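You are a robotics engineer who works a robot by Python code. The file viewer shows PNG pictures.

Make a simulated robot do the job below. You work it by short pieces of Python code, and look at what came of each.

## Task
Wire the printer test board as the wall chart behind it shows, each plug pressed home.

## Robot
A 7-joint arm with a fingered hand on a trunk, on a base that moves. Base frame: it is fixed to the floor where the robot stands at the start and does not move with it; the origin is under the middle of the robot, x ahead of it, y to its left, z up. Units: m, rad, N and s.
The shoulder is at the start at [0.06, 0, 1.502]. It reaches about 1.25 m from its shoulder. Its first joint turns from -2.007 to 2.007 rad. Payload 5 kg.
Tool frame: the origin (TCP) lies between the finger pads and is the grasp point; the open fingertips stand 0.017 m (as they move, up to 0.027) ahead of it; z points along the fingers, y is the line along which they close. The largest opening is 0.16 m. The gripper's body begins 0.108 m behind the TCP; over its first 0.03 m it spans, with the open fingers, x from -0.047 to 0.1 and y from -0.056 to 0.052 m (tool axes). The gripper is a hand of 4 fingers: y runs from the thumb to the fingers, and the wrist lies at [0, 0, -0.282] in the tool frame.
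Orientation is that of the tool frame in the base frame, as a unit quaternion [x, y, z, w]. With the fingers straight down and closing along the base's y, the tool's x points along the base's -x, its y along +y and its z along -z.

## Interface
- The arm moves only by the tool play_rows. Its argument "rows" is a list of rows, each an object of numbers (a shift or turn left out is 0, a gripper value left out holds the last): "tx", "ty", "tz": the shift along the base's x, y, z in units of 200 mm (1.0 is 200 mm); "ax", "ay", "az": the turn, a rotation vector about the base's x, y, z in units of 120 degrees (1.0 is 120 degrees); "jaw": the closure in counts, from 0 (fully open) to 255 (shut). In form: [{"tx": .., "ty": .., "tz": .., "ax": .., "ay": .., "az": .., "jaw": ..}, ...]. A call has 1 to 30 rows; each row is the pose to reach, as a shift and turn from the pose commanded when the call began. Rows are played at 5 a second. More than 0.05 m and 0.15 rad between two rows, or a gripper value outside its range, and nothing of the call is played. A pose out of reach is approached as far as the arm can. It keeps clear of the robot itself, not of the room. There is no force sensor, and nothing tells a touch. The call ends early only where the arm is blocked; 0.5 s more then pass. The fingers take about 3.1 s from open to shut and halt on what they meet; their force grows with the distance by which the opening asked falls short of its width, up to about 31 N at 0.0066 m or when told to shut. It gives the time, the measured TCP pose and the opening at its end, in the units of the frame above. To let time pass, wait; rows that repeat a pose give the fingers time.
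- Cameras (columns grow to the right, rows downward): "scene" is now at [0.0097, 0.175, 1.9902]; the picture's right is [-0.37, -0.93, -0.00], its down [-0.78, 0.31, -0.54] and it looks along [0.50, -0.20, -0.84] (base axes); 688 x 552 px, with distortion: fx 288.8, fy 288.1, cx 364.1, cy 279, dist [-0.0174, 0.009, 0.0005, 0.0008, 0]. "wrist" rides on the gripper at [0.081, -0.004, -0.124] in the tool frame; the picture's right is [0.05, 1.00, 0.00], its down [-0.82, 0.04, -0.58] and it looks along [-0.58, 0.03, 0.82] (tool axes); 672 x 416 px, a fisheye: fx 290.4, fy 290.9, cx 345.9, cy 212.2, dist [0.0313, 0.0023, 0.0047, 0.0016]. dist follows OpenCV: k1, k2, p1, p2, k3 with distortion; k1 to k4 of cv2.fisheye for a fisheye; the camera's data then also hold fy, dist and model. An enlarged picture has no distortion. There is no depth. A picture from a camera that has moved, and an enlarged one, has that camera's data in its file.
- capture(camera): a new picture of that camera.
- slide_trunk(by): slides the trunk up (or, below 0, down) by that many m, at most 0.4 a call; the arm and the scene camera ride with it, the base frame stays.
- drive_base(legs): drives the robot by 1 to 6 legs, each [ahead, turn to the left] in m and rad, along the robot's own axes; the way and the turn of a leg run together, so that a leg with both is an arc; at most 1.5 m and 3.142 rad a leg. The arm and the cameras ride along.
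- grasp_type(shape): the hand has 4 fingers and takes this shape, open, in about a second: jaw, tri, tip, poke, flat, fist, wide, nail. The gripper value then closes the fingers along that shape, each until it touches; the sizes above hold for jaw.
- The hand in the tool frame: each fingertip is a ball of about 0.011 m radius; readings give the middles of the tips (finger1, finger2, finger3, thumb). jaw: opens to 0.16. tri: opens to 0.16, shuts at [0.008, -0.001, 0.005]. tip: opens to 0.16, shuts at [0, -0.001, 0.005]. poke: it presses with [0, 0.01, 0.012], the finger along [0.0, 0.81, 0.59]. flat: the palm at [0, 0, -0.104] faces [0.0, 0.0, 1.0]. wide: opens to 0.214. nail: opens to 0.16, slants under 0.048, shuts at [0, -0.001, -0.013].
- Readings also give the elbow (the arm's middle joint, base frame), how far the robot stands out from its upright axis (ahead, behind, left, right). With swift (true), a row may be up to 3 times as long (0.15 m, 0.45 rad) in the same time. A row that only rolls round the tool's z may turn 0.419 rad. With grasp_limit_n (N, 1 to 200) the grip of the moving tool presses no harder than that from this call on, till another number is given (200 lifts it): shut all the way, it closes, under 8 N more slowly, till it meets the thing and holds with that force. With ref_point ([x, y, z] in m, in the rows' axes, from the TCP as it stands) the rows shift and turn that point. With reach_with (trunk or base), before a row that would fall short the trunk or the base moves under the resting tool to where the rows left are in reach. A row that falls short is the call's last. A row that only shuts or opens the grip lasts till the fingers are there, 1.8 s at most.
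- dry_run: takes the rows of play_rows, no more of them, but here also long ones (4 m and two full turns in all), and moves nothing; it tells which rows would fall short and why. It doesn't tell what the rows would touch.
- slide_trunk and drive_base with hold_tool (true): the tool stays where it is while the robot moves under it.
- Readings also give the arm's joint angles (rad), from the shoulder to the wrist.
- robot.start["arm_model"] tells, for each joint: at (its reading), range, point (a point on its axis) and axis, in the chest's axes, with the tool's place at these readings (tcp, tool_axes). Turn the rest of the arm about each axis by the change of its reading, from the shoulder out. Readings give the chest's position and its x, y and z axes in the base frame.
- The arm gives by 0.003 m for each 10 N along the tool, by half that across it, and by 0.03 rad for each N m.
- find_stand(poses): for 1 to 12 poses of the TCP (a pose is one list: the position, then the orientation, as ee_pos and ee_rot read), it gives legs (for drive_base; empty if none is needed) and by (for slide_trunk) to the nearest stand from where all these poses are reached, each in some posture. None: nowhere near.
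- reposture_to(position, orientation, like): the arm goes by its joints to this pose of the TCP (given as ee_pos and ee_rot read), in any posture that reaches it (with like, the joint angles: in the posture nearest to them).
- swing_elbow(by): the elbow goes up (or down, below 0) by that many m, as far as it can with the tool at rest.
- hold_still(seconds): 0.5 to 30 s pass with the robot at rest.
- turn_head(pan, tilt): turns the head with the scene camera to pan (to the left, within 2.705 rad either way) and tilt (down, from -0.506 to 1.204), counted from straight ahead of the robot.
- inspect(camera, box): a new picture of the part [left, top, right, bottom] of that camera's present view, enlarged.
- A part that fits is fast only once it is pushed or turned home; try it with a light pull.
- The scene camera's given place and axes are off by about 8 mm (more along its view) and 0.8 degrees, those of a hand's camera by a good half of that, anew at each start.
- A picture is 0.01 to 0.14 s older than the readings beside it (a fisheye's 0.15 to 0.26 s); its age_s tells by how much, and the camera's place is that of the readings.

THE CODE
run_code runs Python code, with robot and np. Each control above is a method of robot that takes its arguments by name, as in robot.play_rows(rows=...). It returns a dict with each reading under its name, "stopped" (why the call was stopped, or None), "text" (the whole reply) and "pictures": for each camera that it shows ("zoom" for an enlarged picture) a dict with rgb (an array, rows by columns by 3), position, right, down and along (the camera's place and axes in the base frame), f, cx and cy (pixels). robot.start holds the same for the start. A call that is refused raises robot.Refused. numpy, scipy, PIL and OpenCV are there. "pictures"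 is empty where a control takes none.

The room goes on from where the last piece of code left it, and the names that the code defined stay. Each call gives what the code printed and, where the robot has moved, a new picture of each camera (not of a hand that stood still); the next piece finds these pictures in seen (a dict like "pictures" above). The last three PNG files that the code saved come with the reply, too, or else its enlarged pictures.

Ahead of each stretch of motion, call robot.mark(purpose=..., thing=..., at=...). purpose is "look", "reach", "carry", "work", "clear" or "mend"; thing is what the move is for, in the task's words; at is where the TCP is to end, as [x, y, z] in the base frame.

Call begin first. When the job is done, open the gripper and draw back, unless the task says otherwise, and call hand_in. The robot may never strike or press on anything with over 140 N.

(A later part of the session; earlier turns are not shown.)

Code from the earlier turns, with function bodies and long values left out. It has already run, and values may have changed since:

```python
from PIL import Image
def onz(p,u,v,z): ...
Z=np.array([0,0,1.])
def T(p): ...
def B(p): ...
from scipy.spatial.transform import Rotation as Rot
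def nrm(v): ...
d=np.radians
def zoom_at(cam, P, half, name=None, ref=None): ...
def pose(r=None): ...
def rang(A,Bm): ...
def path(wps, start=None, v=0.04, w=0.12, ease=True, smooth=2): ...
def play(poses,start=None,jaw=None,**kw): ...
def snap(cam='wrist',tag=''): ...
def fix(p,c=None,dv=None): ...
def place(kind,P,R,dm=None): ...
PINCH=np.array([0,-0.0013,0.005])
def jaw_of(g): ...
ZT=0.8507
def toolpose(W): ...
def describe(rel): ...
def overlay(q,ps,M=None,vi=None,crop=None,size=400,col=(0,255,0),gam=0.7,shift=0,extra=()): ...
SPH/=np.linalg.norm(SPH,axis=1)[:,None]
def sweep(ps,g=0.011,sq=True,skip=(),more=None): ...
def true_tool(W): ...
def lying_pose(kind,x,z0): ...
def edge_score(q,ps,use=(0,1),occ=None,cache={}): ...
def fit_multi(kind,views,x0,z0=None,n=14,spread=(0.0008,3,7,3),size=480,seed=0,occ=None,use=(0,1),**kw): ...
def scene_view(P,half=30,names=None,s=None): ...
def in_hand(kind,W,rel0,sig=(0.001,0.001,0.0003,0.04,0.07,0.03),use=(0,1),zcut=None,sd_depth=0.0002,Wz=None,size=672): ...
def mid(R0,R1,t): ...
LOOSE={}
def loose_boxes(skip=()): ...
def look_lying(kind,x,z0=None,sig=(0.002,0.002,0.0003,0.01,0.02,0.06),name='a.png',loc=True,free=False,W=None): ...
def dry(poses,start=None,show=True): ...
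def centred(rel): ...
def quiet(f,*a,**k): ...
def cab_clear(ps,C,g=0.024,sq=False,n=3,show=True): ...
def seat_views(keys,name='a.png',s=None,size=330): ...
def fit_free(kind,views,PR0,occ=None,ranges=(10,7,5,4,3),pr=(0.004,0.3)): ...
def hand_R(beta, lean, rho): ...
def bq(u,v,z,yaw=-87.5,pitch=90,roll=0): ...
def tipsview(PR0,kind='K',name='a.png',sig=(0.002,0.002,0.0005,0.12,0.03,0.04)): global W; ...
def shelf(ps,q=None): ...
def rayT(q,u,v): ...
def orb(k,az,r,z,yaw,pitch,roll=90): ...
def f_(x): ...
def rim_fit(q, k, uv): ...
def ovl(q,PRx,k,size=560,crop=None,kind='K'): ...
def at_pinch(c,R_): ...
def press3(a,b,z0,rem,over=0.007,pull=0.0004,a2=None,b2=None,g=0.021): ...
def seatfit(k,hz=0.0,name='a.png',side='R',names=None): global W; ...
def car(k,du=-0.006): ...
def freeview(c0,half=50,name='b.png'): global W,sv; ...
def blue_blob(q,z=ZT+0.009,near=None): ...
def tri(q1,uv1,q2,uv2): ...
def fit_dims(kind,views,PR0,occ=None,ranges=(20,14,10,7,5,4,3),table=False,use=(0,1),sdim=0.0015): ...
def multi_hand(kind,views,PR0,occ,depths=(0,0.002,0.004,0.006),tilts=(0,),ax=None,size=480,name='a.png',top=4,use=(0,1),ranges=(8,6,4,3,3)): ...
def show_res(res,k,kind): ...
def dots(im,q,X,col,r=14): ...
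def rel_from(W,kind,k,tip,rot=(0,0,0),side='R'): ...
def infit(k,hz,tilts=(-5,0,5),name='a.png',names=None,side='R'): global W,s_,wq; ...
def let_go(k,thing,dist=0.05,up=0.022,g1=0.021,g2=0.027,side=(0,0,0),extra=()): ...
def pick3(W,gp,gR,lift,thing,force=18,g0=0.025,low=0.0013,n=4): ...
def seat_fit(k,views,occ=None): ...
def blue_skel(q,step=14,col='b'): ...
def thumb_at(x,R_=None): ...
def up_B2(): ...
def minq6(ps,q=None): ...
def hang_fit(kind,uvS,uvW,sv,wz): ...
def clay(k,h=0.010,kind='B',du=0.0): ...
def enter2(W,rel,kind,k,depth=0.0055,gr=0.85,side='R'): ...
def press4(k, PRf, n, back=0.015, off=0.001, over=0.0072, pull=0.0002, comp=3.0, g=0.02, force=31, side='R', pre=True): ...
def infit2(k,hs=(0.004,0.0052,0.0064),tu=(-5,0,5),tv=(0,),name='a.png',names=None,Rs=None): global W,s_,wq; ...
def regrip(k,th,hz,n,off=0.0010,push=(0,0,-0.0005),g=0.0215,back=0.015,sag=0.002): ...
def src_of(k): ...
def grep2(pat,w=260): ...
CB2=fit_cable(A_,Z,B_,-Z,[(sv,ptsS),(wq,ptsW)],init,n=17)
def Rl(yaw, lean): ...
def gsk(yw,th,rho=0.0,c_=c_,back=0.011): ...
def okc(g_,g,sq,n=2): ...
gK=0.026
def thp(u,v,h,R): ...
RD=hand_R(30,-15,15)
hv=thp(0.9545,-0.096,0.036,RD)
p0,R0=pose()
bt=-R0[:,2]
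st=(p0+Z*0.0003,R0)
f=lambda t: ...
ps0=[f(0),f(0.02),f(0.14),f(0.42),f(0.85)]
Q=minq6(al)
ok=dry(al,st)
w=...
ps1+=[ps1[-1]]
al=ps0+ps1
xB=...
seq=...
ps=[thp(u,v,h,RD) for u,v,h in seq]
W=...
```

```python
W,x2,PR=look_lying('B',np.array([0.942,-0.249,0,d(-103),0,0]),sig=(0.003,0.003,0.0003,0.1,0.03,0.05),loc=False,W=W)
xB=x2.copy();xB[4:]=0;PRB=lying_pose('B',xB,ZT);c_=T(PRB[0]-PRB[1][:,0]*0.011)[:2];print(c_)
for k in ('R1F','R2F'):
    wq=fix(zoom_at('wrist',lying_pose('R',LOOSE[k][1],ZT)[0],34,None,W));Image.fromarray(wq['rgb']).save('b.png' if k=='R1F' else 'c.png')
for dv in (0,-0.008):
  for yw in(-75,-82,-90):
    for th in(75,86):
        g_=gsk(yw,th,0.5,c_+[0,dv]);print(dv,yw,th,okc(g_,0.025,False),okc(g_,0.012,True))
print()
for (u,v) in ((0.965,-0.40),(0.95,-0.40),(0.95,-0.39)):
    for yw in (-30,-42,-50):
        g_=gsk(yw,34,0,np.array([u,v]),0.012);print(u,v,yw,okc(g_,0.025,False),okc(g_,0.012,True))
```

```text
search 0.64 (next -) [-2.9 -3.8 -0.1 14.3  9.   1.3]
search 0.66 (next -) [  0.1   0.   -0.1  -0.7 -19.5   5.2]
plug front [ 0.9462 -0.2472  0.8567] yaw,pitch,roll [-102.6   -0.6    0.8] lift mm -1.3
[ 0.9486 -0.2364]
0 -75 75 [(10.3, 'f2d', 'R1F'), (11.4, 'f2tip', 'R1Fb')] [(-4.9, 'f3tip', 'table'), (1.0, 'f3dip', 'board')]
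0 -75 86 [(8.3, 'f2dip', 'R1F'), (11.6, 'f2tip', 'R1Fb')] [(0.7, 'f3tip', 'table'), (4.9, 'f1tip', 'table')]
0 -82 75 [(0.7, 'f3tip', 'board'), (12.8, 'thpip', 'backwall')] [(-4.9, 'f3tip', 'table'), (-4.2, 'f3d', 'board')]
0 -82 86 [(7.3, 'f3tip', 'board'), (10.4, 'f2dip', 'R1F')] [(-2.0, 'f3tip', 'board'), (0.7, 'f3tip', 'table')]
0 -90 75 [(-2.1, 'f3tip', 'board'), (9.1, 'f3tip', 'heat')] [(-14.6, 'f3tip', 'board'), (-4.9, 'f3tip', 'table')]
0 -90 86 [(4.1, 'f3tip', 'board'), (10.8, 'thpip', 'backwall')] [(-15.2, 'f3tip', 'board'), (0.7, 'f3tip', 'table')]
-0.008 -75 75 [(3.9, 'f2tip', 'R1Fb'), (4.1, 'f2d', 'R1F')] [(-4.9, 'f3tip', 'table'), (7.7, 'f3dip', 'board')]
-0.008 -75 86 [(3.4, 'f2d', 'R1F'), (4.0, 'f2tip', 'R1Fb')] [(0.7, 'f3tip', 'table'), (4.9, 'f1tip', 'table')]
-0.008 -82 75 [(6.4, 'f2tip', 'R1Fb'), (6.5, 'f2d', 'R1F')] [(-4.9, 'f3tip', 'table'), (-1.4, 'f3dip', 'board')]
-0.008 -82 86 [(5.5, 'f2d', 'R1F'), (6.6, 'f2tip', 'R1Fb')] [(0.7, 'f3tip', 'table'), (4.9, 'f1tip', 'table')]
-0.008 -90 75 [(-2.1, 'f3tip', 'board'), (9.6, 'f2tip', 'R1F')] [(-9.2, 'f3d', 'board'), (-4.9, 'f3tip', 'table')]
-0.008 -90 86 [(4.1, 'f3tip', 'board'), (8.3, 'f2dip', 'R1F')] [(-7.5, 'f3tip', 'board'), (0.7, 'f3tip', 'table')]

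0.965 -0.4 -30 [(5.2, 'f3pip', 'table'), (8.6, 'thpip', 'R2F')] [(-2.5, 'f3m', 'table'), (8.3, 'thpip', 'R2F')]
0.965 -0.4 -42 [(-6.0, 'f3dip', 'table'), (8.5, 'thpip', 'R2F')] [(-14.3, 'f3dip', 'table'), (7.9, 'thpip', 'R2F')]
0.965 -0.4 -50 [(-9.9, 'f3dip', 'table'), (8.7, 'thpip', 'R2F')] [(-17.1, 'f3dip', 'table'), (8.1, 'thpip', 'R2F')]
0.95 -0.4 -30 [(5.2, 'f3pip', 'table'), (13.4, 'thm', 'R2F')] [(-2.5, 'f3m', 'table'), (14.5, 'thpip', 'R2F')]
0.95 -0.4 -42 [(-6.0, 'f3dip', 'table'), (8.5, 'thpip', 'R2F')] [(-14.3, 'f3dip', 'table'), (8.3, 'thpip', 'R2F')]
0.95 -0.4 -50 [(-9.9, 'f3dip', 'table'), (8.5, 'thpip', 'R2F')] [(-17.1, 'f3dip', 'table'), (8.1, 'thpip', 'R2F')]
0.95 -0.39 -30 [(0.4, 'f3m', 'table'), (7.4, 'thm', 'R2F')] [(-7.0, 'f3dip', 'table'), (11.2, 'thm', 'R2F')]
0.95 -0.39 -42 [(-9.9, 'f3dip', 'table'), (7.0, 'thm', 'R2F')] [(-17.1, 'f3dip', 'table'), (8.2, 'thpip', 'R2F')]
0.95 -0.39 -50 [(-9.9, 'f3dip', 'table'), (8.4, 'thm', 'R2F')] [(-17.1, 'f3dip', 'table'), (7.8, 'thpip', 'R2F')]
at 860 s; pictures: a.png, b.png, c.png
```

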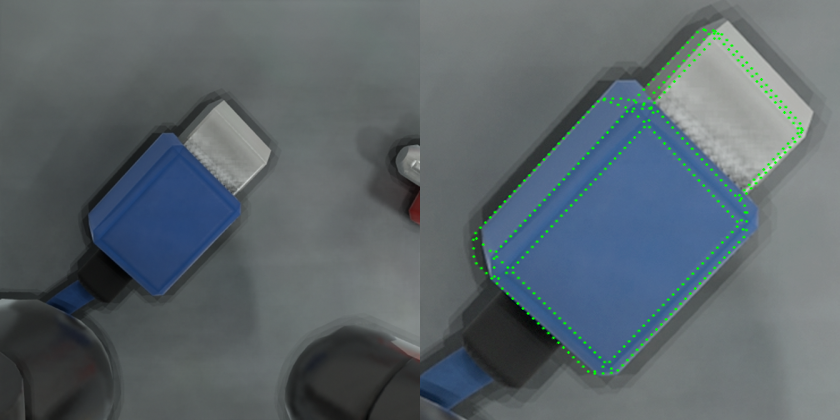

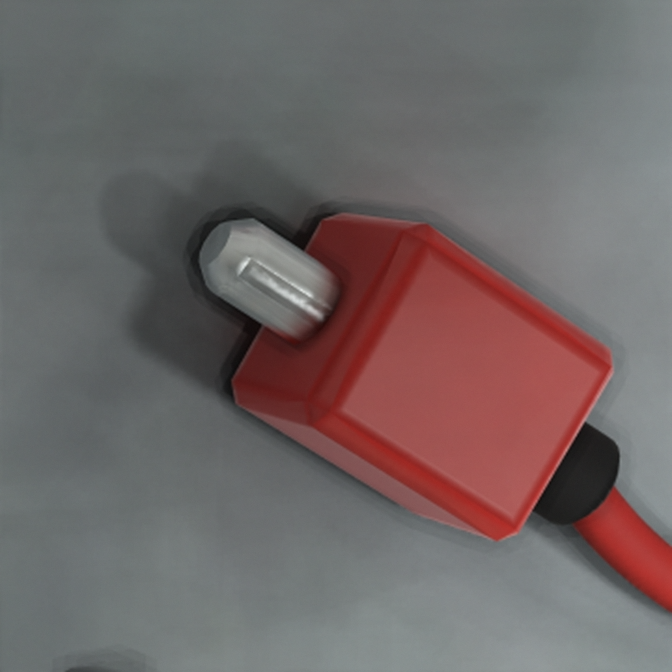

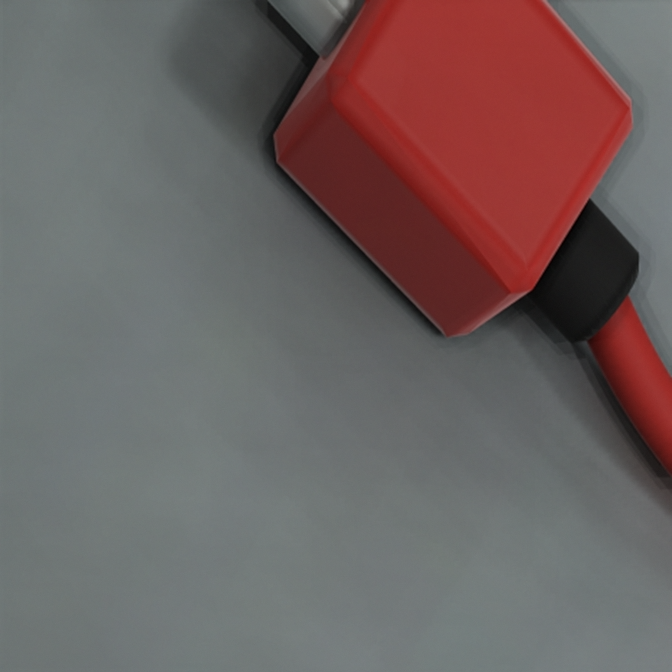

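```python
st=thp(0.955,-0.205,0.0145,RD)
seq=[(0.952,-0.2065,0.0155),(0.9485,-0.2085,0.016),(0.9462,-0.210,0.0165),(0.946,-0.2102,0.019)]
dr=[thp(u,v,h,RD) for u,v,h in seq]
gE=gsk(-79,86,0.5,np.array([0.9495,-0.241]));hv=(gE[0]+Z*0.022,gE[1])
up_=path([(dr[-1][0]+Z*0.012,mid(RD,gE[1],0.12)),((dr[-1][0]+hv[0])/2+Z*0.012,mid(RD,gE[1],0.55)),hv],dr[-1],v=0.02)
ps=dr+up_+[up_[-1]]
print([okc(q_,gK,False,1)[0] for q_ in ps]);Q=minq6(ps);print(np.round(Q[-1],2));shelf(ps)
if dry(ps,st):
    r=play(ps[:4],st,jaw_of(gK))
    robot.mark(purpose='reach',thing='last blue lead, plug for S3',at=list(gE[0]))
    r=play(ps[4:],ps[3],jaw_of(gK))
    W,x2,PR=look_lying('B',np.array([0.950,-0.252,0,d(-90),0,0]),sig=(0.003,0.003,0.0003,0.15,0.02,0.04),loc=False)
```

```text
[(16.8, 'wj', 'backwall'), (19.4, 'f2tip', 'R1F'), (18.3, 'f2tip', 'R1F'), (19.3, 'f2tip', 'R1F'), (23.6, 'wj', 'backwall'), (24.6, 'wj', 'backwall'), (22.5, 'wj', 'backwall'), (19.6, 'thpip', 'backwall'), (14.8, 'thpip', 'backwall'), (11.8, 'thpip', 'backwall'), (10.6, 'thpip', 'backwall'), (10.6, 'thpip', 'backwall')]
[ 0.69  1.24  0.8   1.24  2.14 -1.04  0.08  0.  ]
  shelf (with 5 cm for brackets) 0.081  left wall 0.430
t 861.0 stop None uvz [ 0.9251 -0.2212  0.8822] gap 0.0257 q [0.539, 1.21, 0.691, 1.3, 1.965, -1.161, -0.049] elbow [ 0.58 -0.22  1.4 ] chest z 1.2532
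 err mm [-0.5 -0.5  2.2] rot [-0.0026  0.0015 -0.0004]
t 862.8 stop None uvz [ 0.9471 -0.2423  0.8926] gap 0.0252 q [0.695, 1.236, 0.805, 1.246, 2.145, -1.044, 0.073] elbow [ 0.54 -0.28  1.39] chest z 1.2532
 err mm [-1.4 -1.5  2.6] rot [-0.0003  0.0043  0.0066]
search 0.44 (next 0.43) [  -0.7    7.4    0.3    9.8  -11.1 -143.2]
search 0.66 (next 0.64) [  1.   -0.    0.3   1.  -29.5   1.3]
plug front [ 0.9416 -0.252   0.8581] yaw,pitch,roll [-98.2  -2.3   0.7] lift mm -0.5
at 863 s; pictures: scene, wrist, a.png
```

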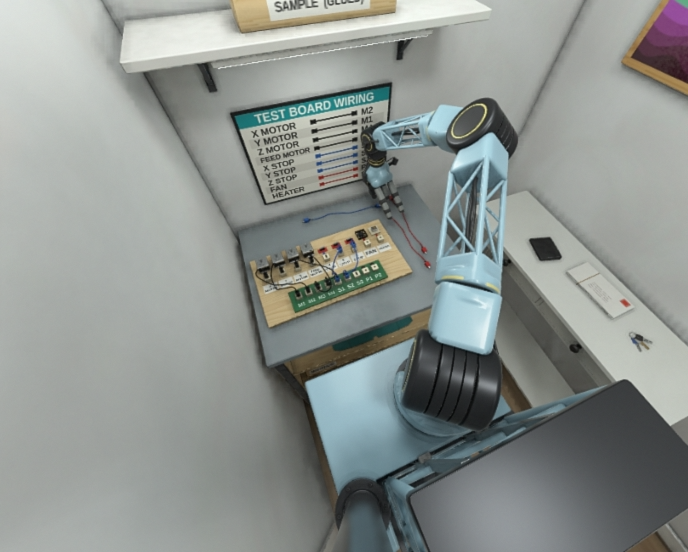

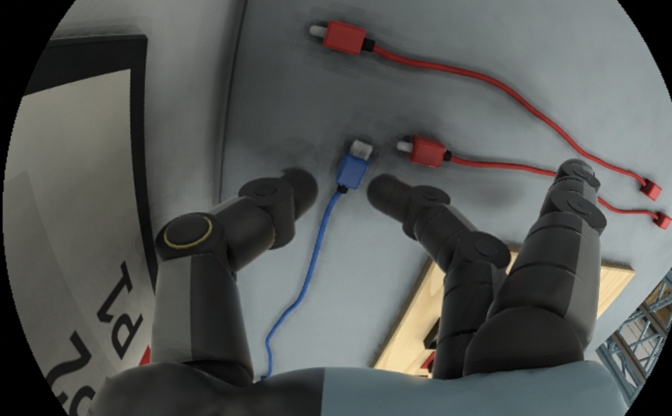

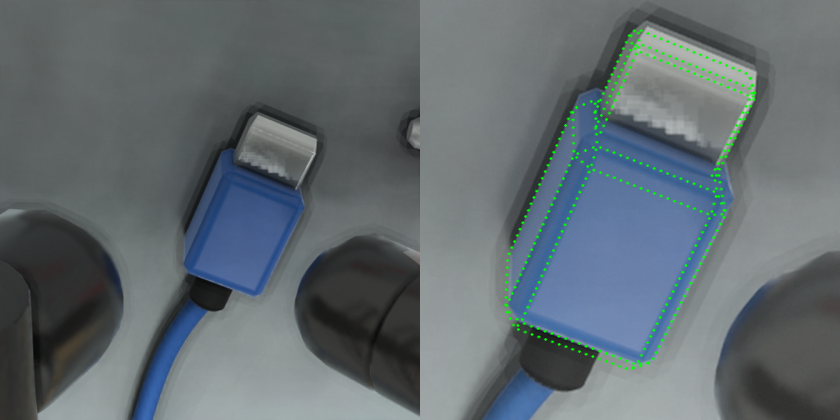

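```python
P,R=toolpose(W);ft=np.array(W['rd']['fingertips']);occ=[P+R@ft[3]+SPH*0.014,P+R@ft[1]+SPH*0.012]
wq=fix(W['z']);x0=x2.copy();x0[4]=d(-8)
xB,PRB,im=fit_multi('B',[wq],x0,ZT,n=10,spread=(0.001,3,4,2),size=420,occ=occ)
s=snap('scene');VR={}
ims=[im]
for k in ('R1F','R2F'):
    c=lying_pose('R',LOOSE[k][1],ZT)[0]-B([0.006,0,0]);VR[k]=[fix(zoom_at('wrist',c,36,None,W))]
    ims.append(overlay(VR[k][0],place('R',*lying_pose('R',LOOSE[k][1],ZT)),size=420))
Image.fromarray(np.hstack(ims)).save('a.png')
```

```text
scores [(928, [-97.0, -8.0, 0.0]), (927, [-97.0, -8.0, 1.0]), (927, [-97.0, -8.0, 1.0]), (927, [-97.0, -8.0, 1.0])]
front [ 0.9418 -0.2532  0.8604] yaw,pitch,roll [-97.2  -8.    0.5] lift 0.01
at 863 s; pictures: a.png
```

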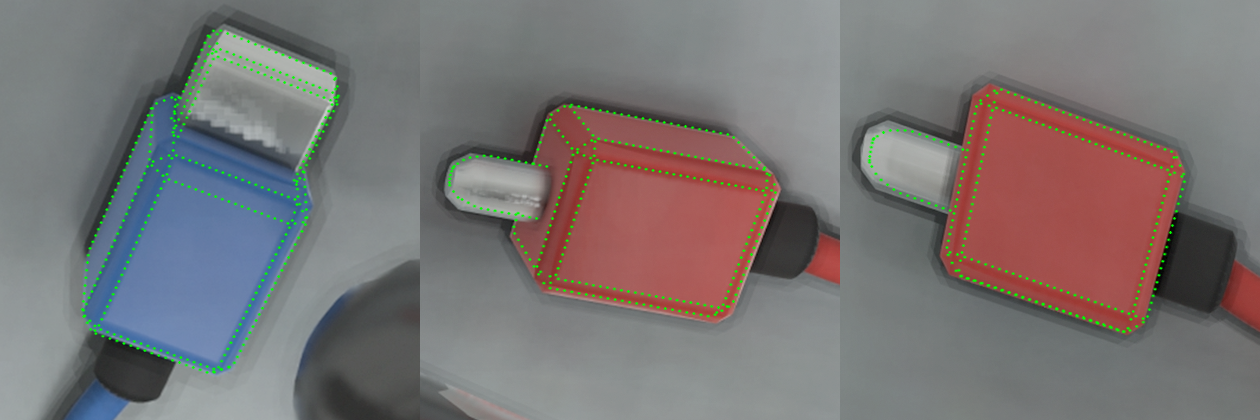

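```python
c_=T(PRB[0]-PRB[1][:,0]*0.0105)[:2];print(c_)
gp,gR=gsk(-81,86,0.5,c_,0.0105);print(okc((gp,gR),0.025,False,3),okc((gp,gR),0.012,True,3))
f_=c_+0.0105*np.array([np.cos(d(-82)),np.sin(d(-82))]);PRa=lying_pose('B',np.array([f_[0],f_[1],0,d(-82),0,0]),ZT);rel=(gR.T@(PRa[0]-gp),gR.T@PRa[1])
lift=[(gp+Z*0.004,gR),(gp+Z*0.018+B([0,-0.003,0]),gR),(gp+Z*0.030+B([-0.002,-0.012,0]),gR)]
r=pick3(W,gp,gR,lift+[lift[-1]],'last blue lead, plug for S3',low=0.0012);print(r['fingertips'])
W=snap();rel2,im=in_hand('B',W,centred(rel),sig=(0.0015,0.0015,0.0005,0.08,0.12,0.12),sd_depth=0.002);Image.fromarray(im).save('a.png')
```

```text
[ 0.9431 -0.2429]
[(4.3, 'f2d', 'R1F'), (6.9, 'f2tip', 'R1Fb'), (13.2, 'f3tip', 'board')] [(0.7, 'f3tip', 'table'), (4.9, 'f1tip', 'table'), (5.9, 'f3tip', 'board')]
t 865.9 stop None uvz [ 0.9386 -0.2556  0.8973] gap 0.012 q [0.719, 1.223, 0.803, 1.265, 2.15, -1.037, 0.108] elbow [ 0.53 -0.29  1.39] chest z 1.2532
 err mm [-1.5 -0.9 -0.7] rot [ 0.0031  0.0003 -0.0064]
[[0.0299, 0.0958, 0.0044], [-0.0002, 0.0143, 0.0056], [-0.0306, 0.0958, 0.0049], [0.0005, -0.018, 0.0029]]
search 0.61 (next 0.59) [   2.     0.7   -0.5  -63.3  217.6 -104.7]
d [  0.17   0.01  -0.33   3.68 -13.48  -0.88] depth -0.37 rms 0.53 n 220
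 theta 74.4 rho -2.1 skew -7.2  pinch in plug mm [-12.6  -0.5   4.9] tip in tool [21.6   1.4  16.12]
at 866 s; pictures: scene, wrist, a.png
```

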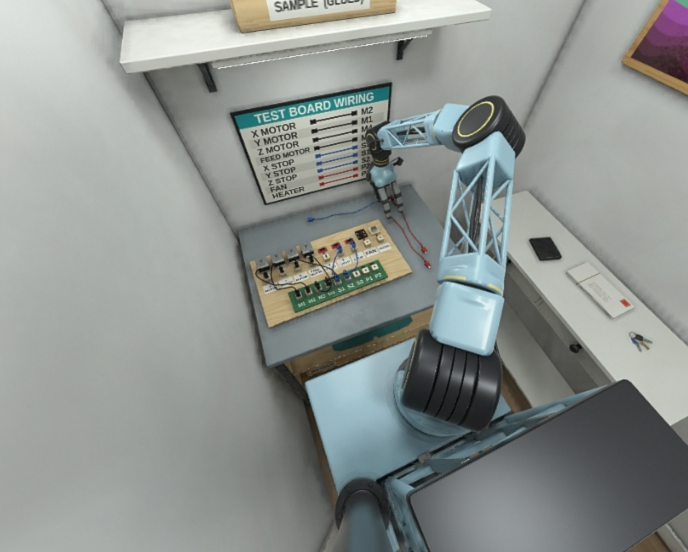

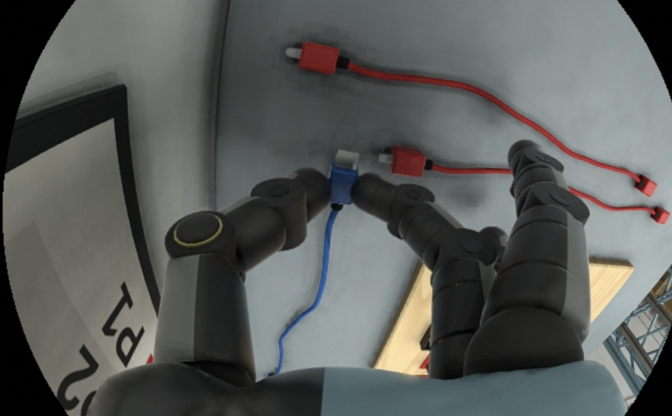

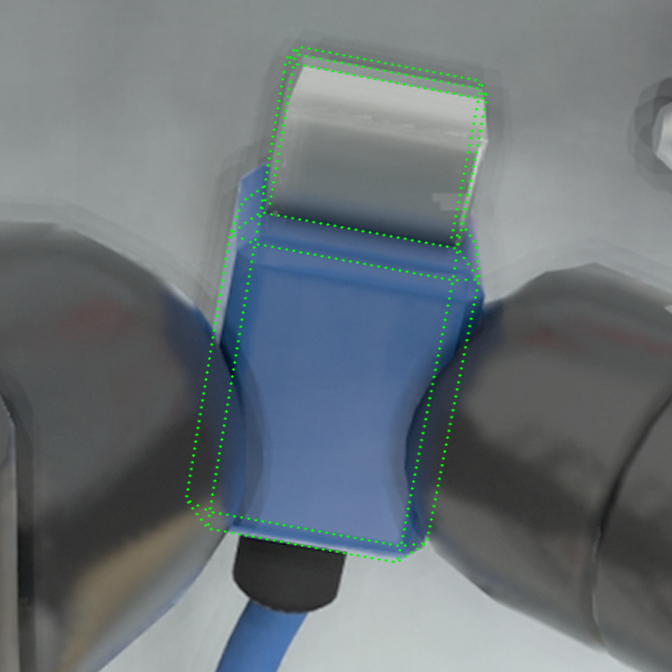

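```python
P,R=toolpose(W);Rp=Rot.from_rotvec(B([0,0,d(-5)])).as_matrix()@R@rel[1]@Rot.from_rotvec([0,d(-7),0]).as_matrix()
c=P+R@PINCH;PR0=(c+Rp[:,0]*0.0115-Rp[:,2]*0.005,Rp)
PRf=tipsview(PR0,'B',sig=(0.001,0.001,0.001,0.05,0.06,0.05));rel=(R.T@(PRf[0]-P),R.T@PRf[1]);describe(rel)
LOOSE.pop('B1R',None);LOOSE.pop('B1L',None);lb=loose_boxes()
for (u,v) in ((0.915,-0.40),(0.915,-0.39),(0.925,-0.405)):
    for yw in (-8,-15,-22):
        g_=gsk(yw,34,0,np.array([u,v]),0.012);g1=gsk(yw,86,0,np.array([u,v]),0.012);print(u,v,yw,okc(g_,0.025,False,1),okc(g_,0.012,True,1),okc(g1,0.012,True,1))
```

```text
search 0.57 (next 0.52) [ -0.1  -0.6  -0.5 -31.9 -36.5 -21.4]
686 front [ 0.9409 -0.2685  0.8901] ypr [-88.4  -9.1  -2.1] thumb,f2 in plug [[-13.1, 16.0, 7.2], [-10.2, -16.1, 3.0]]
684 front [ 0.9408 -0.2684  0.89  ] ypr [-88.5  -9.   -2.1] thumb,f2 in plug [[-13.1, 15.9, 7.3], [-10.1, -16.1, 3.1]]
672 front [ 0.9409 -0.2685  0.8902] ypr [-88.3  -9.1  -2.2] thumb,f2 in plug [[-13.2, 16.0, 7.2], [-10.3, -16.1, 2.9]]
 theta 95.2 rho -2.9 skew -6.9  pinch in plug mm [-11.8  -0.6   4.4] tip in tool [23.3   1.11  7.27]
0.915 -0.4 -8 [(13.1, 'f3pip', 'table')] [(14.5, 'f3pip', 'table')] [(23.0, 'cam', 'backwall')]
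0.915 -0.4 -15 [(7.2, 'f3pip', 'table')] [(8.1, 'f3pip', 'table')] [(24.5, 'cam', 'backwall')]
0.915 -0.4 -22 [(5.2, 'f3pip', 'table')] [(5.6, 'f3pip', 'table')] [(25.2, 'f3tip', 'table')]
0.915 -0.39 -8 [(7.4, 'f3pip', 'table')] [(8.4, 'f3pip', 'table')] [(23.0, 'cam', 'backwall')]
0.915 -0.39 -15 [(5.2, 'f3pip', 'table')] [(5.4, 'f3m', 'table')] [(22.5, 'f3tip', 'table')]
0.915 -0.39 -22 [(5.2, 'f3pip', 'table')] [(-1.8, 'f3m', 'table')] [(15.8, 'f3tip', 'table')]
0.925 -0.405 -8 [(16.8, 'f3pip', 'table')] [(18.2, 'f3pip', 'table')] [(13.0, 'cam', 'backwall')]
0.925 -0.405 -15 [(9.6, 'f3pip', 'table')] [(10.7, 'f3pip', 'table')] [(14.5, 'cam', 'backwall')]
0.925 -0.405 -22 [(5.4, 'f3pip', 'table')] [(6.0, 'f3pip', 'table')] [(17.1, 'cam', 'backwall')]
at 866 s; pictures: a.png
```

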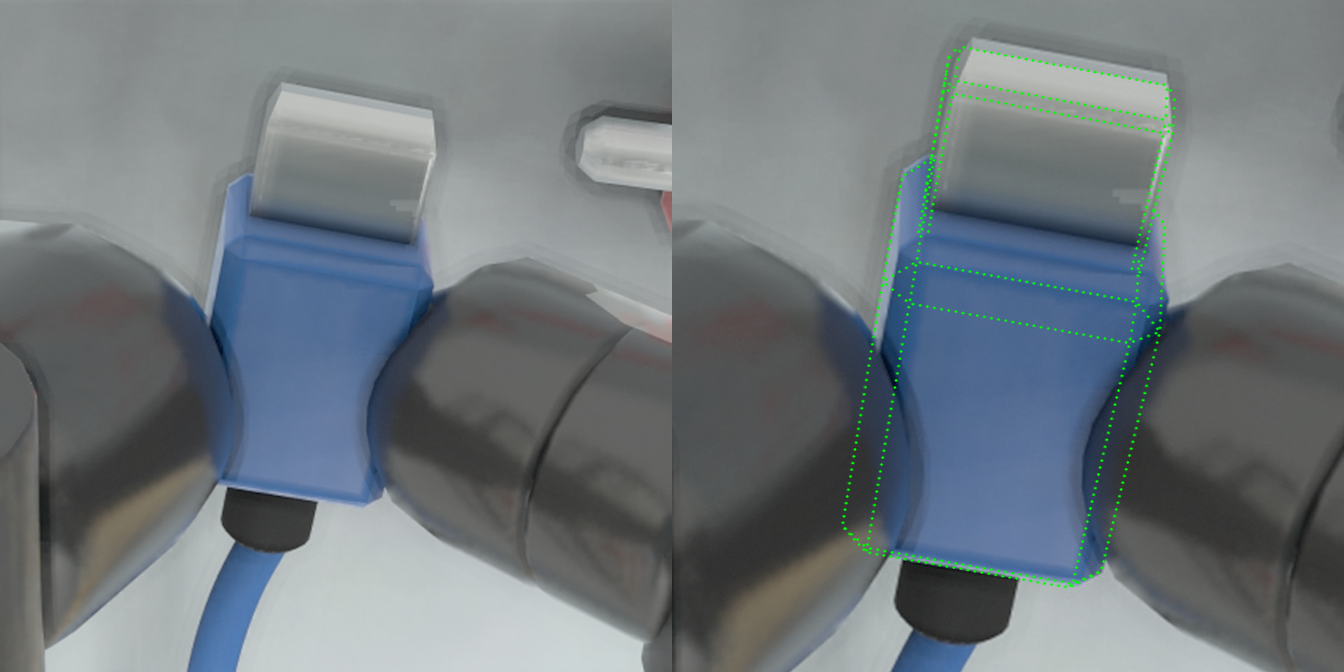

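```python
g1=gsk(-9,86,0.3,np.array([0.915,-0.396]),0.0118);gE=gsk(-14,34,0,np.array([0.915,-0.396]),0.012)
def hp_(u,v,z,yw): return B([u,v,z]),gsk(yw,86,0.3)[1]
w=[hp_(0.936,-0.305,0.902,-66),hp_(0.922,-0.365,0.897,-38),(g1[0]+Z*0.014,g1[1]),(g1[0]+Z*0.001,g1[1])]
ps=path(w,v=0.025,w=0.13);ps+=[(g1[0]-Z*0.0002,g1[1])];n1=len(ps)
dn=[(g1[0]-Z*0.0002,g1[1]),(g1[0]+Z*0.001,g1[1])]
piv=path([((g1[0]+gE[0])/2+Z*0.005,mid(g1[1],gE[1],0.45)),(gE[0]+Z*0.016,gE[1])],dn[-1],w=0.135);al=ps+dn+piv+[piv[-1]]
print([okc(q_,0.012,True,1)[0] for q_ in ps[::2]]);print([okc(q_,0.026,False,1)[0] for q_ in piv[::2]]);Q=minq6(al);print(Q[:,5].max(),np.round(Q[n1],2),np.round(Q[-1],2));shelf(al)
if dry(al):
    robot.mark(purpose='carry',thing='last blue lead, to the right edge for a low pinch',at=list(g1[0]))
    r=play(ps,None,255);print(r['fingertips'])
    W=snap();p=zoom_at('wrist',B([0.915,-0.39,ZT+0.005]),70,'b.png',W);sv=quiet(scene_view,B([0.93,-0.27,ZT]),45);Image.fromarray(sv['rgb']).save('a.png')
```

```text
[(19.4, 'f2tip', 'R1F'), (22.5, 'thtip', 'R2F'), (20.9, 'thtip', 'R2F'), (28.9, 'cam', 'backwall'), (25.1, 'cam', 'backwall'), (23.4, 'cam', 'backwall'), (23.1, 'cam', 'backwall')]
[(30.8, 'cam', 'backwall'), (40.3, 'thdip', 'R2F'), (39.5, 'f3pip', 'table'), (27.6, 'f3pip', 'table'), (21.8, 'f3pip', 'table')]
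-0.5062262213721146 [ 0.95  1.37  0.98  1.17  2.   -1.06 -1.34  0.  ] [ 1.41  1.66  1.21  1.79  0.38 -0.65 -0.24  0.  ]
  shelf (with 5 cm for brackets) 0.095  left wall 0.557
t 868.9 stop None uvz [ 0.9164 -0.394   0.8681] gap 0.0121 q [0.948, 1.377, 0.99, 1.164, 1.993, -1.07, -1.339] elbow [ 0.47 -0.38  1.32] chest z 1.2534
 err mm [1.9 2.9 0.4] rot [ 0.0013 -0.0002 -0.0011]
[[0.0304, 0.0951, 0.0044], [-0.0002, 0.0143, 0.0056], [-0.0301, 0.094, 0.0044], [0.0005, -0.018, 0.0029]]
at 869 s; pictures: scene, wrist, b.png, a.png
```

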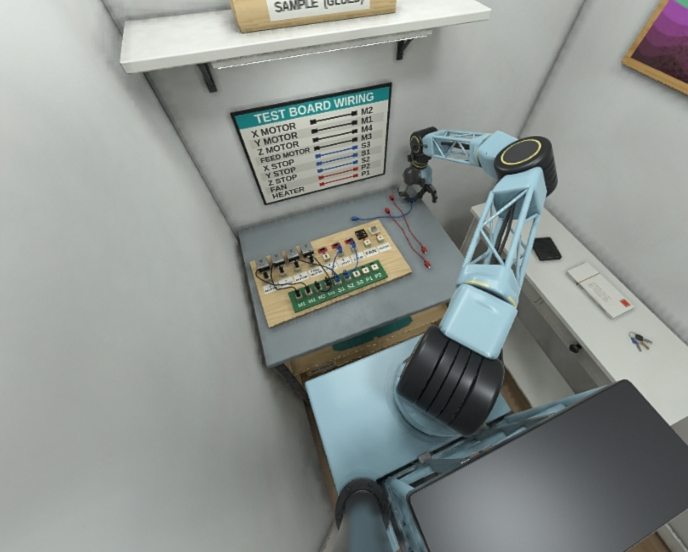

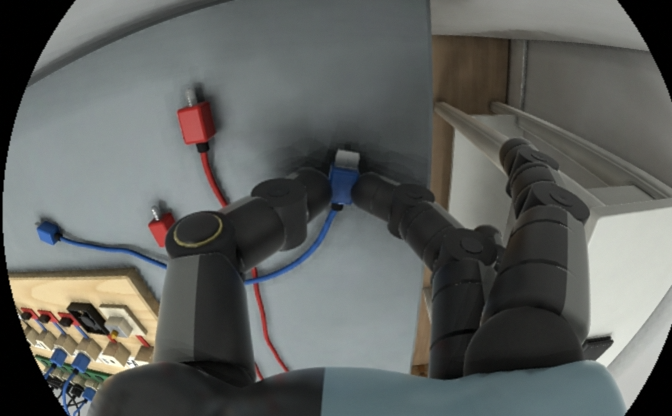

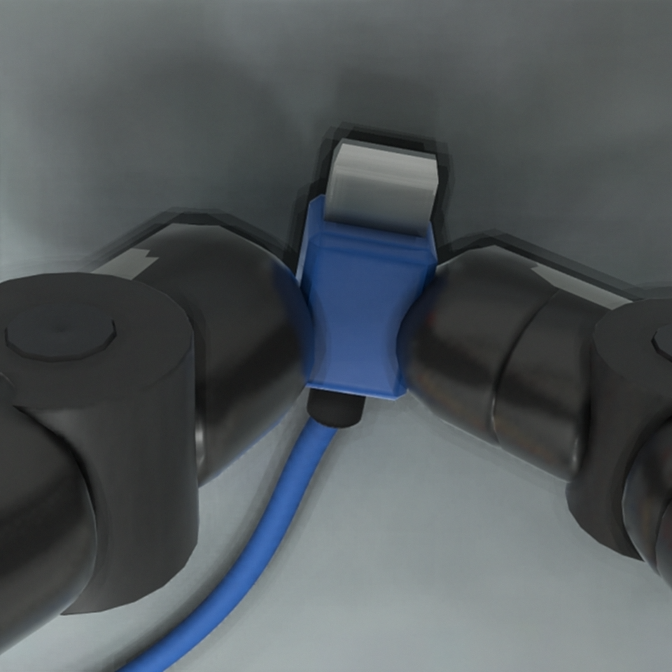

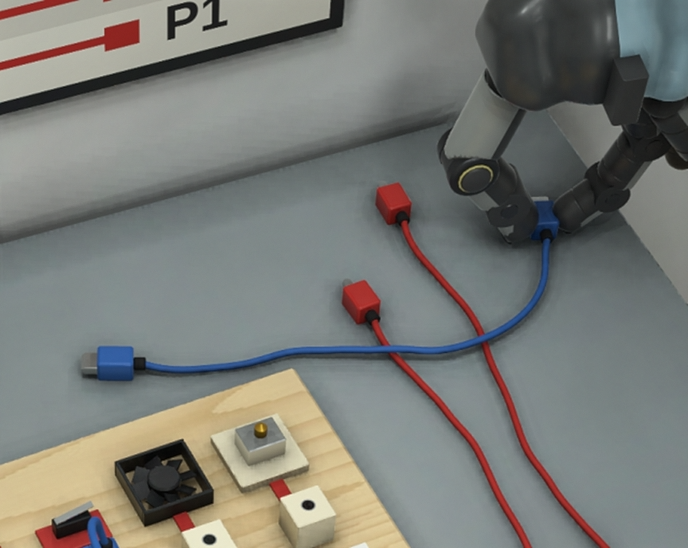

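```python
al2=dn+piv+[piv[-1]]
robot.mark(purpose='reach',thing='last blue lead, low pinch for S3',at=list(gE[0]))
r=play(al2,ps[-1],[jaw_of(0.02)]+[jaw_of(0.026)]*(len(al2)-1))
W,x2,PR=look_lying('B',np.array([0.9275,-0.398,0,d(-22),0,0]),sig=(0.003,0.003,0.0003,0.15,0.06,0.04),loc=False)
```

```text
t 872.8 stop None uvz [ 0.9124 -0.3947  0.8808] gap 0.024 q [1.363, 1.566, 1.121, 1.787, 0.318, -0.613, -0.063] elbow [ 0.29 -0.48  1.24] chest z 1.2554
 err mm [ 1.7  1.3 -1.1] rot [ 0.0018 -0.0012  0.0035]
search 0.21 (next 0.21) [  7.6   2.5  -0.  218.5 -55.5 -59.4]
search 0.28 (next 0.28) [ -0.    0.3   0.1 -15.    2.8 -15.9]
plug front [ 0.9327 -0.4038  0.8609] yaw,pitch,roll [-26.6  -2.4  11.8] lift mm 1.3
at 873 s; pictures: scene, wrist, a.png
```

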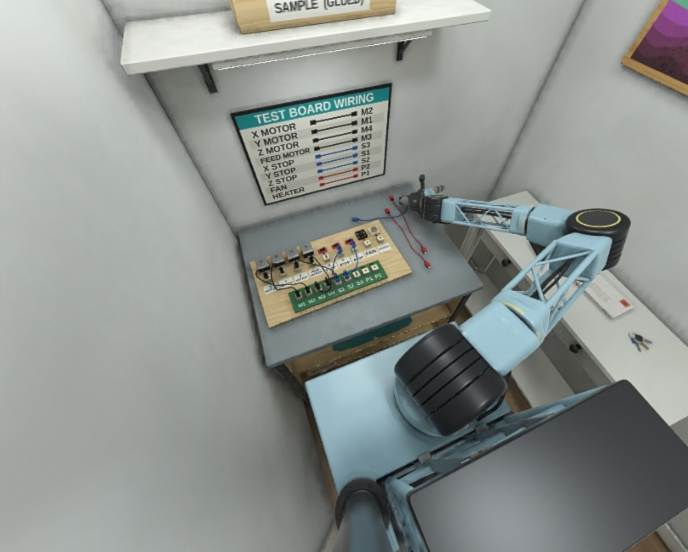

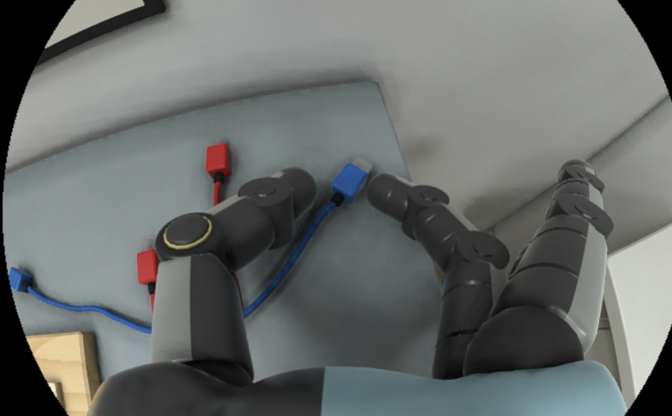

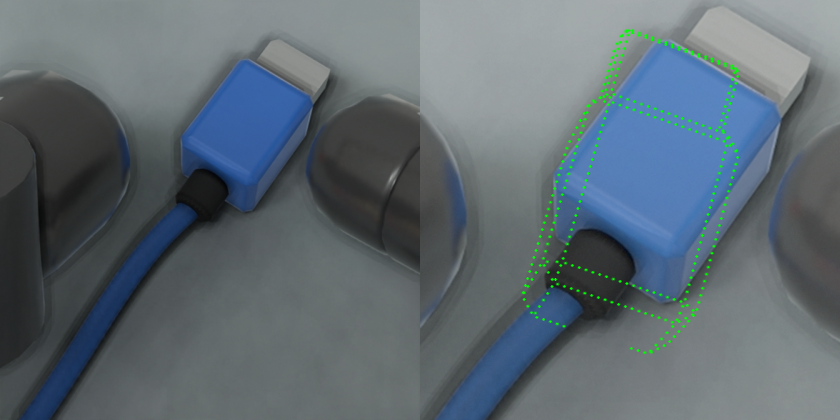

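```python
wq=fix(W['z']);c0=T(onz(wq,245*672/420,105*672/420,ZT+0.0142));print(c0)
x0=np.array([c0[0]+0.007,c0[1]-0.007,0,d(-44),d(-3),0])
P,R=toolpose(W);ft=np.array(W['rd']['fingertips']);occ=[P+R@ft[3]+SPH*0.014,P+R@ft[1]+SPH*0.012]
xB,PRB,im=fit_multi('B',[wq],x0,ZT,n=10,spread=(0.001,4,3,2),size=500,occ=occ);Image.fromarray(im).save('a.png')
c_=T(PRB[0]-PRB[1][:,0]*0.0115)[:2];print(c_)
for yw in (-22,-27,-32,-37):
    g_=gsk(yw,34,0,c_,0.0115);print(yw,okc(g_,0.025,False,2),okc(g_,0.012,True,2))
```

```text
[ 0.9321 -0.4043  0.8649]
scores [(835, [-45.0, 2.0, 0.0]), (834, [-45.0, 2.0, 0.0]), (808, [-45.0, 4.0, 0.0]), (808, [-45.0, 4.0, 0.0])]
front [ 0.9368 -0.4112  0.8577] yaw,pitch,roll [-45.    1.8   0.1] lift -0.03
[ 0.9286 -0.4031]
-22 [(5.2, 'f3pip', 'table'), (32.9, 'thm', 'R2F')] [(5.7, 'f3pip', 'table'), (37.0, 'thm', 'R2F')]
-27 [(5.2, 'f3pip', 'table'), (29.3, 'thm', 'R2F')] [(3.3, 'f3m', 'table'), (33.8, 'thm', 'R2F')]
-32 [(5.2, 'f3pip', 'table'), (26.2, 'thm', 'R2F')] [(-2.4, 'f3m', 'table'), (29.0, 'thpip', 'R2F')]
-37 [(0.8, 'f3m', 'table'), (22.3, 'thpip', 'R2F')] [(-5.1, 'f3m', 'table'), (23.9, 'thpip', 'R2F')]
at 873 s; pictures: a.png
```

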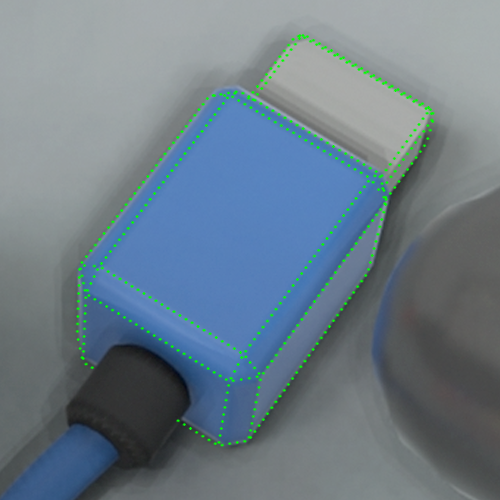

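```python
wf=fix(W)
for px in ((381,100),(392,135),(402,165)): print(np.round(T(onz(wf,*px,ZT)),4))
gp,gR=gsk(-30,35,0,c_+np.array([-0.0005,-0.0015]),0.0118);print(okc((gp,gR),0.025,False,2),okc((gp,gR),0.012,True,2))
f_=c_+0.0118*np.array([np.cos(d(-31)),np.sin(d(-31))]);PRa=lying_pose('B',np.array([f_[0],f_[1],0,d(-31),0,0]),ZT);rel=(gR.T@(PRa[0]-gp),gR.T@PRa[1])
lift=[(gp+Z*0.004,gR),(gp+Z*0.016+B([-0.002,0.001,0]),gR),bq(0.932,-0.402,0.893,-34,3)]
r=pick3(W,gp,gR,lift+[lift[-1]],'last blue lead, plug for S3',low=0.0017);print(r['fingertips'])
W=snap();rel2,im=in_hand('B',W,centred(rel),sd_depth=0.002);Image.fromarray(im).save('a.png')
```

```text
[ 1.0008 -0.4457  0.8507]
[ 0.9662 -0.4444  0.8507]
[ 0.9406 -0.4442  0.8507]
[(6.4, 'f3pip', 'table'), (28.8, 'thm', 'R2F')] [(1.4, 'f3m', 'table'), (31.8, 'thpip', 'R2F')]
Traceback (most recent call last):
  File "code594", line 6, in <module>
    r=pick3(W,gp,gR,lift+[lift[-1]],'last blue lead, plug for S3',low=0.0017);print(r['fingertips'])
  File "code524", line 7, in pick3
    return play(ps,st,jw,grasp_limit_n=force)
  File "code12", line 38, in play
    r=robot.play_rows(rows=torows(poses[i:i+n],start,jaws[i:i+n]),**kw); ST['r']=r
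Refused: row 1 steps farther than a row can; nothing moved
at 873 s; pictures: scene, wrist
```

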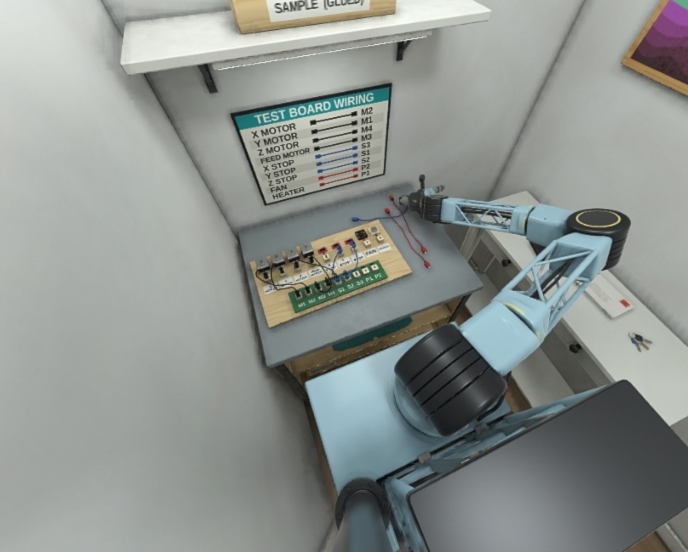

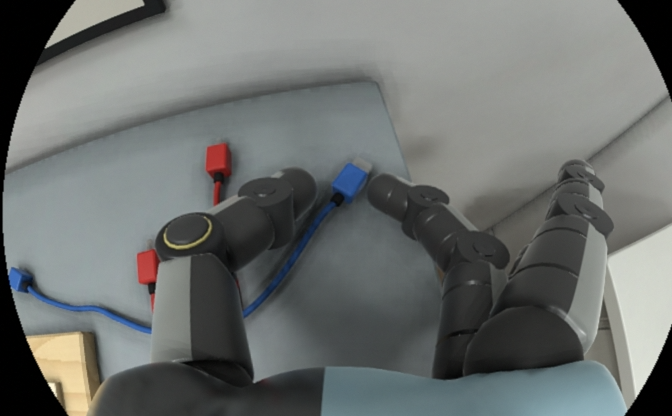

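```python
def pick4(W,gp,gR,lift,thing,force=18,g0=0.025,low=0.0013,n=4):
    st=true_tool(W);g2=gp-Z*low;a=rang(st[1],gR);m=max(1,int(np.ceil(a/0.125)))
    dl=st[0]-g2;dn=[(g2+dl*np.array([1-t,1-t,1-0.4*t]),mid(st[1],gR,t)) for t in np.arange(1,m+1)/m*0.93]+[(g2+dl*np.array([0,0,0.22]),gR),(g2,gR)]
    ps=dn+[(g2,gR)]*n+lift;jw=[jaw_of(g0)]*(m+1)+[jaw_of(g0-0.003)]+[255]*(n+len(lift))
    if not dry(ps,st): print('not moved');return None
    robot.mark(purpose='reach',thing=thing,at=list(gp))
    return play(ps,st,jw,grasp_limit_n=force)
r=pick4(W,gp,gR,lift+[lift[-1]],'last blue lead, plug for S3',low=0.0017);print(r['fingertips'])
W=snap();rel2,im=in_hand('B',W,centred(rel),sd_depth=0.002);Image.fromarray(im).save('a.png')
```

```text
t 876.8 stop None uvz [ 0.9182 -0.3935  0.9001] gap 0.0089 q [1.257, 1.552, 1.19, 1.798, 0.49, -0.998, 0.052] elbow [ 0.34 -0.46  1.25] chest z 1.2505
 err mm [ 0.2  2.2 -1.9] rot [-0.001  -0.0044  0.0044]
[[0.0297, 0.094, 0.0052], [-0.0001, 0.0132, 0.0059], [-0.03, 0.0941, 0.0056], [0.0, -0.0172, 0.0036]]
search 0.57 (next 0.56) [  0.5   0.5  -0.  -50.7  14.6 -22.5]
d [ 0.72 -0.06 -1.18  2.02 14.07 -0.49] depth -1.38 rms 0.49 n 171
 theta 33.4 rho -2.7 skew -2.4  pinch in plug mm [-11.4  -0.4   3.9] tip in tool [ 9.2  -0.6  26.09]
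at 877 s; pictures: scene, wrist, a.png
```

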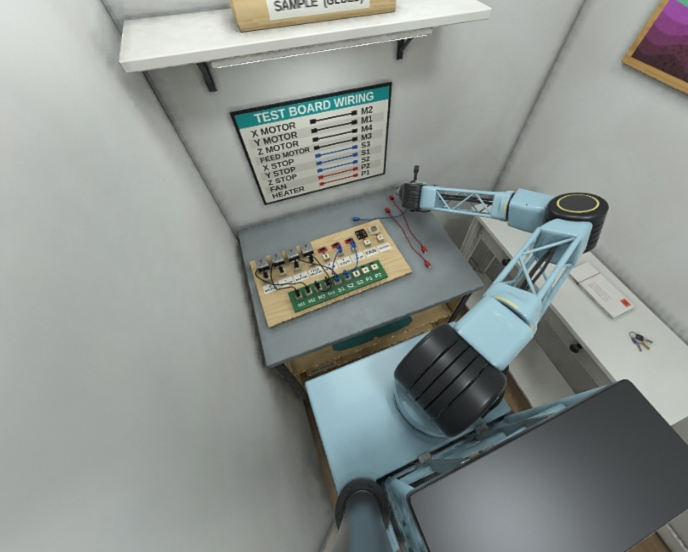

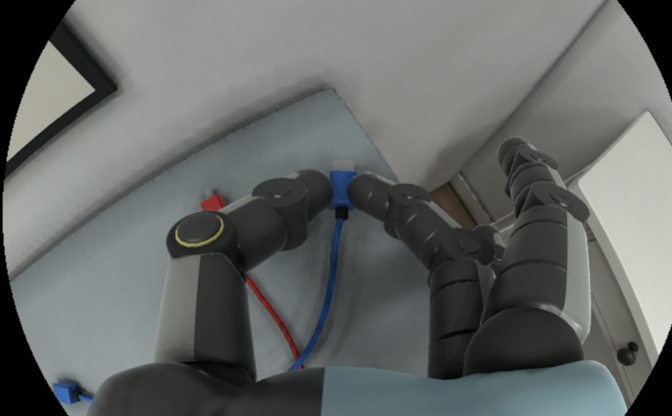

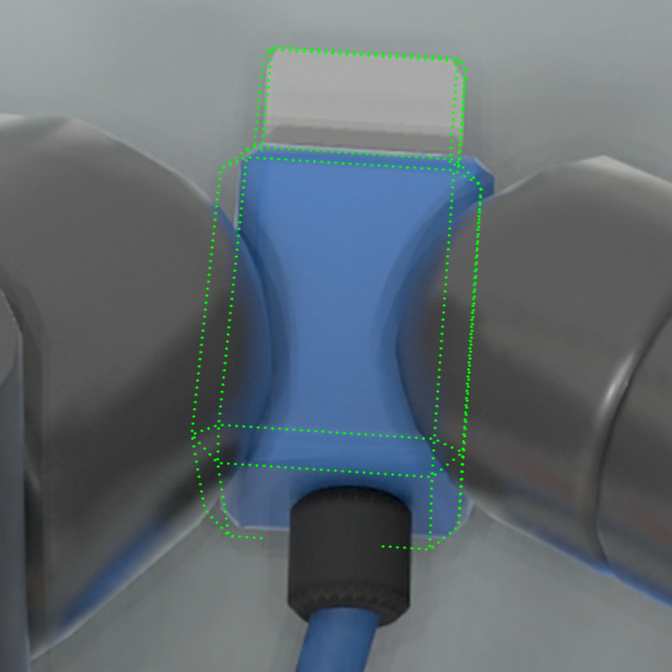

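```python
P,R=toolpose(W);ft=np.array(W['rd']['fingertips']);occ=[P+R@ft[3]+SPH*0.0145,P+R@ft[1]+SPH*0.0125]
wq=fix(zoom_at('wrist',P+R@rel2[0]-R@rel2[1][:,0]*0.006,40,None,W));res=[];rs=np.random.RandomState(0)
PRn=(P+R@rel[0],R@rel[1]);los=nrm(PRn[0]-wq['position'])
for i in range(40):
    Rp=PRn[1]@Rot.from_rotvec(d(np.array([rs.uniform(-18,18),rs.uniform(-15,15),rs.uniform(-6,3)]))).as_matrix()
    c=P+R@rel2[0]+los*rs.uniform(-0.002,0.006)
    try: PRf=quiet(fit_free,'B',[wq],(c,Rp),occ=occ,ranges=(16,10,7,5,4,3),pr=(0.01,0.3))
    except Exception: continue
    res.append((edge_score(wq,place('B',*PRf),(0,1),occ),PRf))
res.sort(key=lambda a:-a[0])
for sc,PRf in res[:5]:
    rz=(R.T@(PRf[0]-P),R.T@PRf[1]);print(round(sc),np.round((ft[[3,1]]-rz[0])@rz[1]*1000,1).tolist(),end='');describe(rz)
s_=quiet(scene_view,P,9)
Image.fromarray(np.hstack([(255*(wq['rgb']/255.)**0.75).astype(np.uint8),overlay(wq,place('B',*res[0][1]),size=672)])).save('a.png');Image.fromarray(s_['rgb']).save('b.png')
```

```text
504 [[-14.6, 16.5, 5.9], [-12.6, -14.0, 6.1]] theta 27.3 rho 2.5 skew -0.1  pinch in plug mm [-13.4   0.5   5.9] tip in tool [ 6.02 -0.98 29.66]
503 [[-14.7, 16.4, 5.9], [-12.6, -14.0, 6.0]] theta 27.3 rho 2.4 skew -0.1  pinch in plug mm [-13.4   0.5   5.9] tip in tool [ 6.03 -0.97 29.65]
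503 [[-14.7, 16.4, 5.9], [-12.6, -14.0, 6.0]] theta 27.3 rho 2.4 skew -0.1  pinch in plug mm [-13.4   0.5   5.9] tip in tool [ 6.03 -0.97 29.65]
503 [[-14.7, 16.4, 5.9], [-12.6, -14.0, 6.0]] theta 27.3 rho 2.4 skew -0.1  pinch in plug mm [-13.4   0.5   5.9] tip in tool [ 6.03 -0.97 29.65]
503 [[-14.7, 16.4, 5.9], [-12.6, -14.0, 6.0]] theta 27.3 rho 2.4 skew -0.1  pinch in plug mm [-13.4   0.5   5.9] tip in tool [ 6.03 -0.97 29.65]
at 879 s; pictures: a.png, b.png
```

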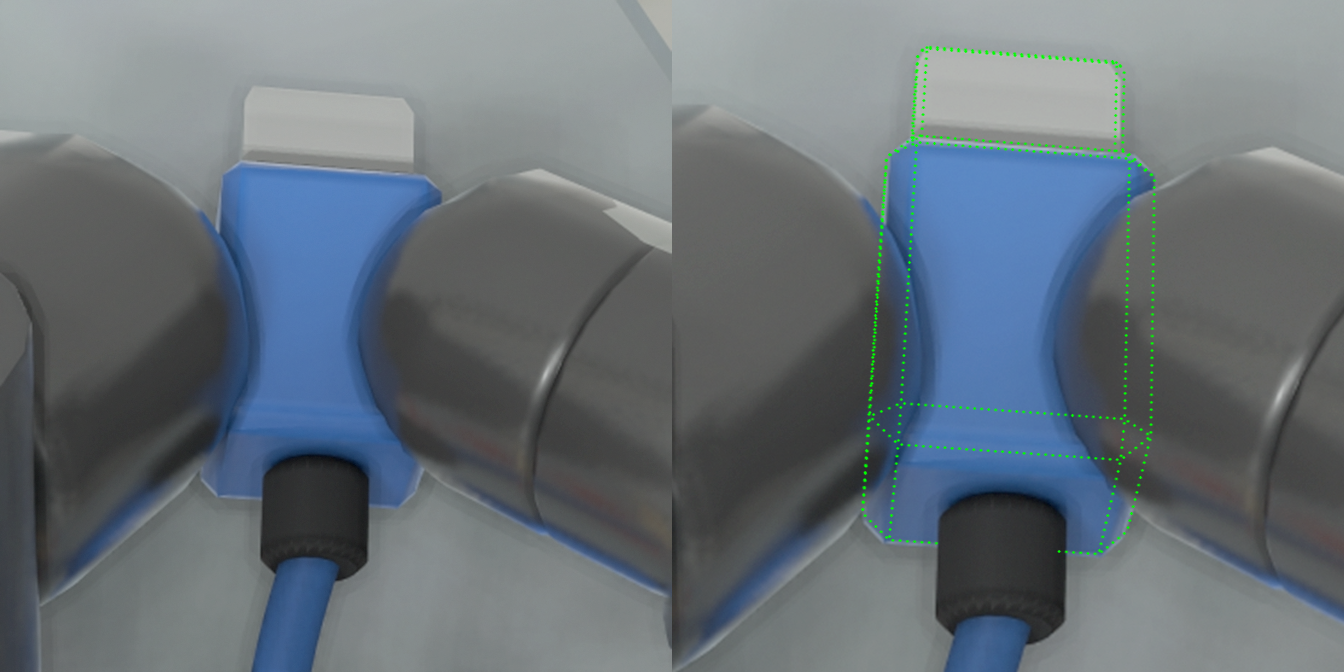

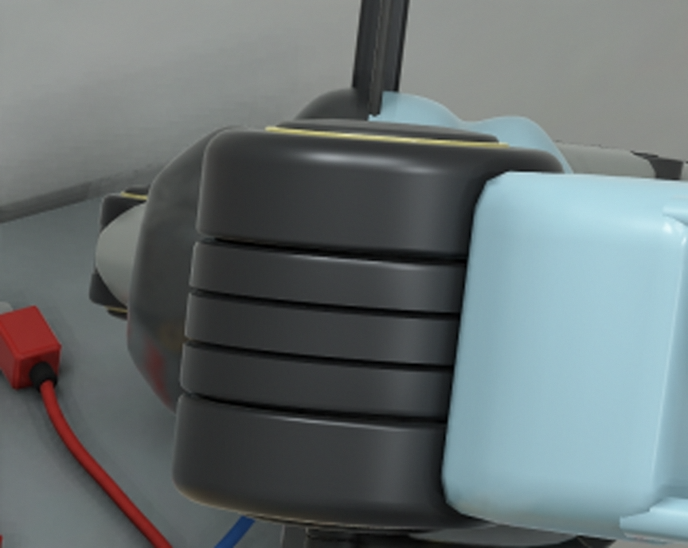

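```python
W=snap();print(W['rd']['fingertips'],W['rd']['clock'],W['rd']['finger_gap'])
wq=fix(zoom_at('wrist',P+R@rel2[0]-R@rel2[1][:,0]*0.006,40,'a.png',W))
```

```text
[[0.0297, 0.094, 0.0052], [-0.0001, 0.0132, 0.0059], [-0.03, 0.0941, 0.0056], [0.0, -0.0172, 0.0036]] 876.8 0.0089
at 879 s; pictures: a.png
```

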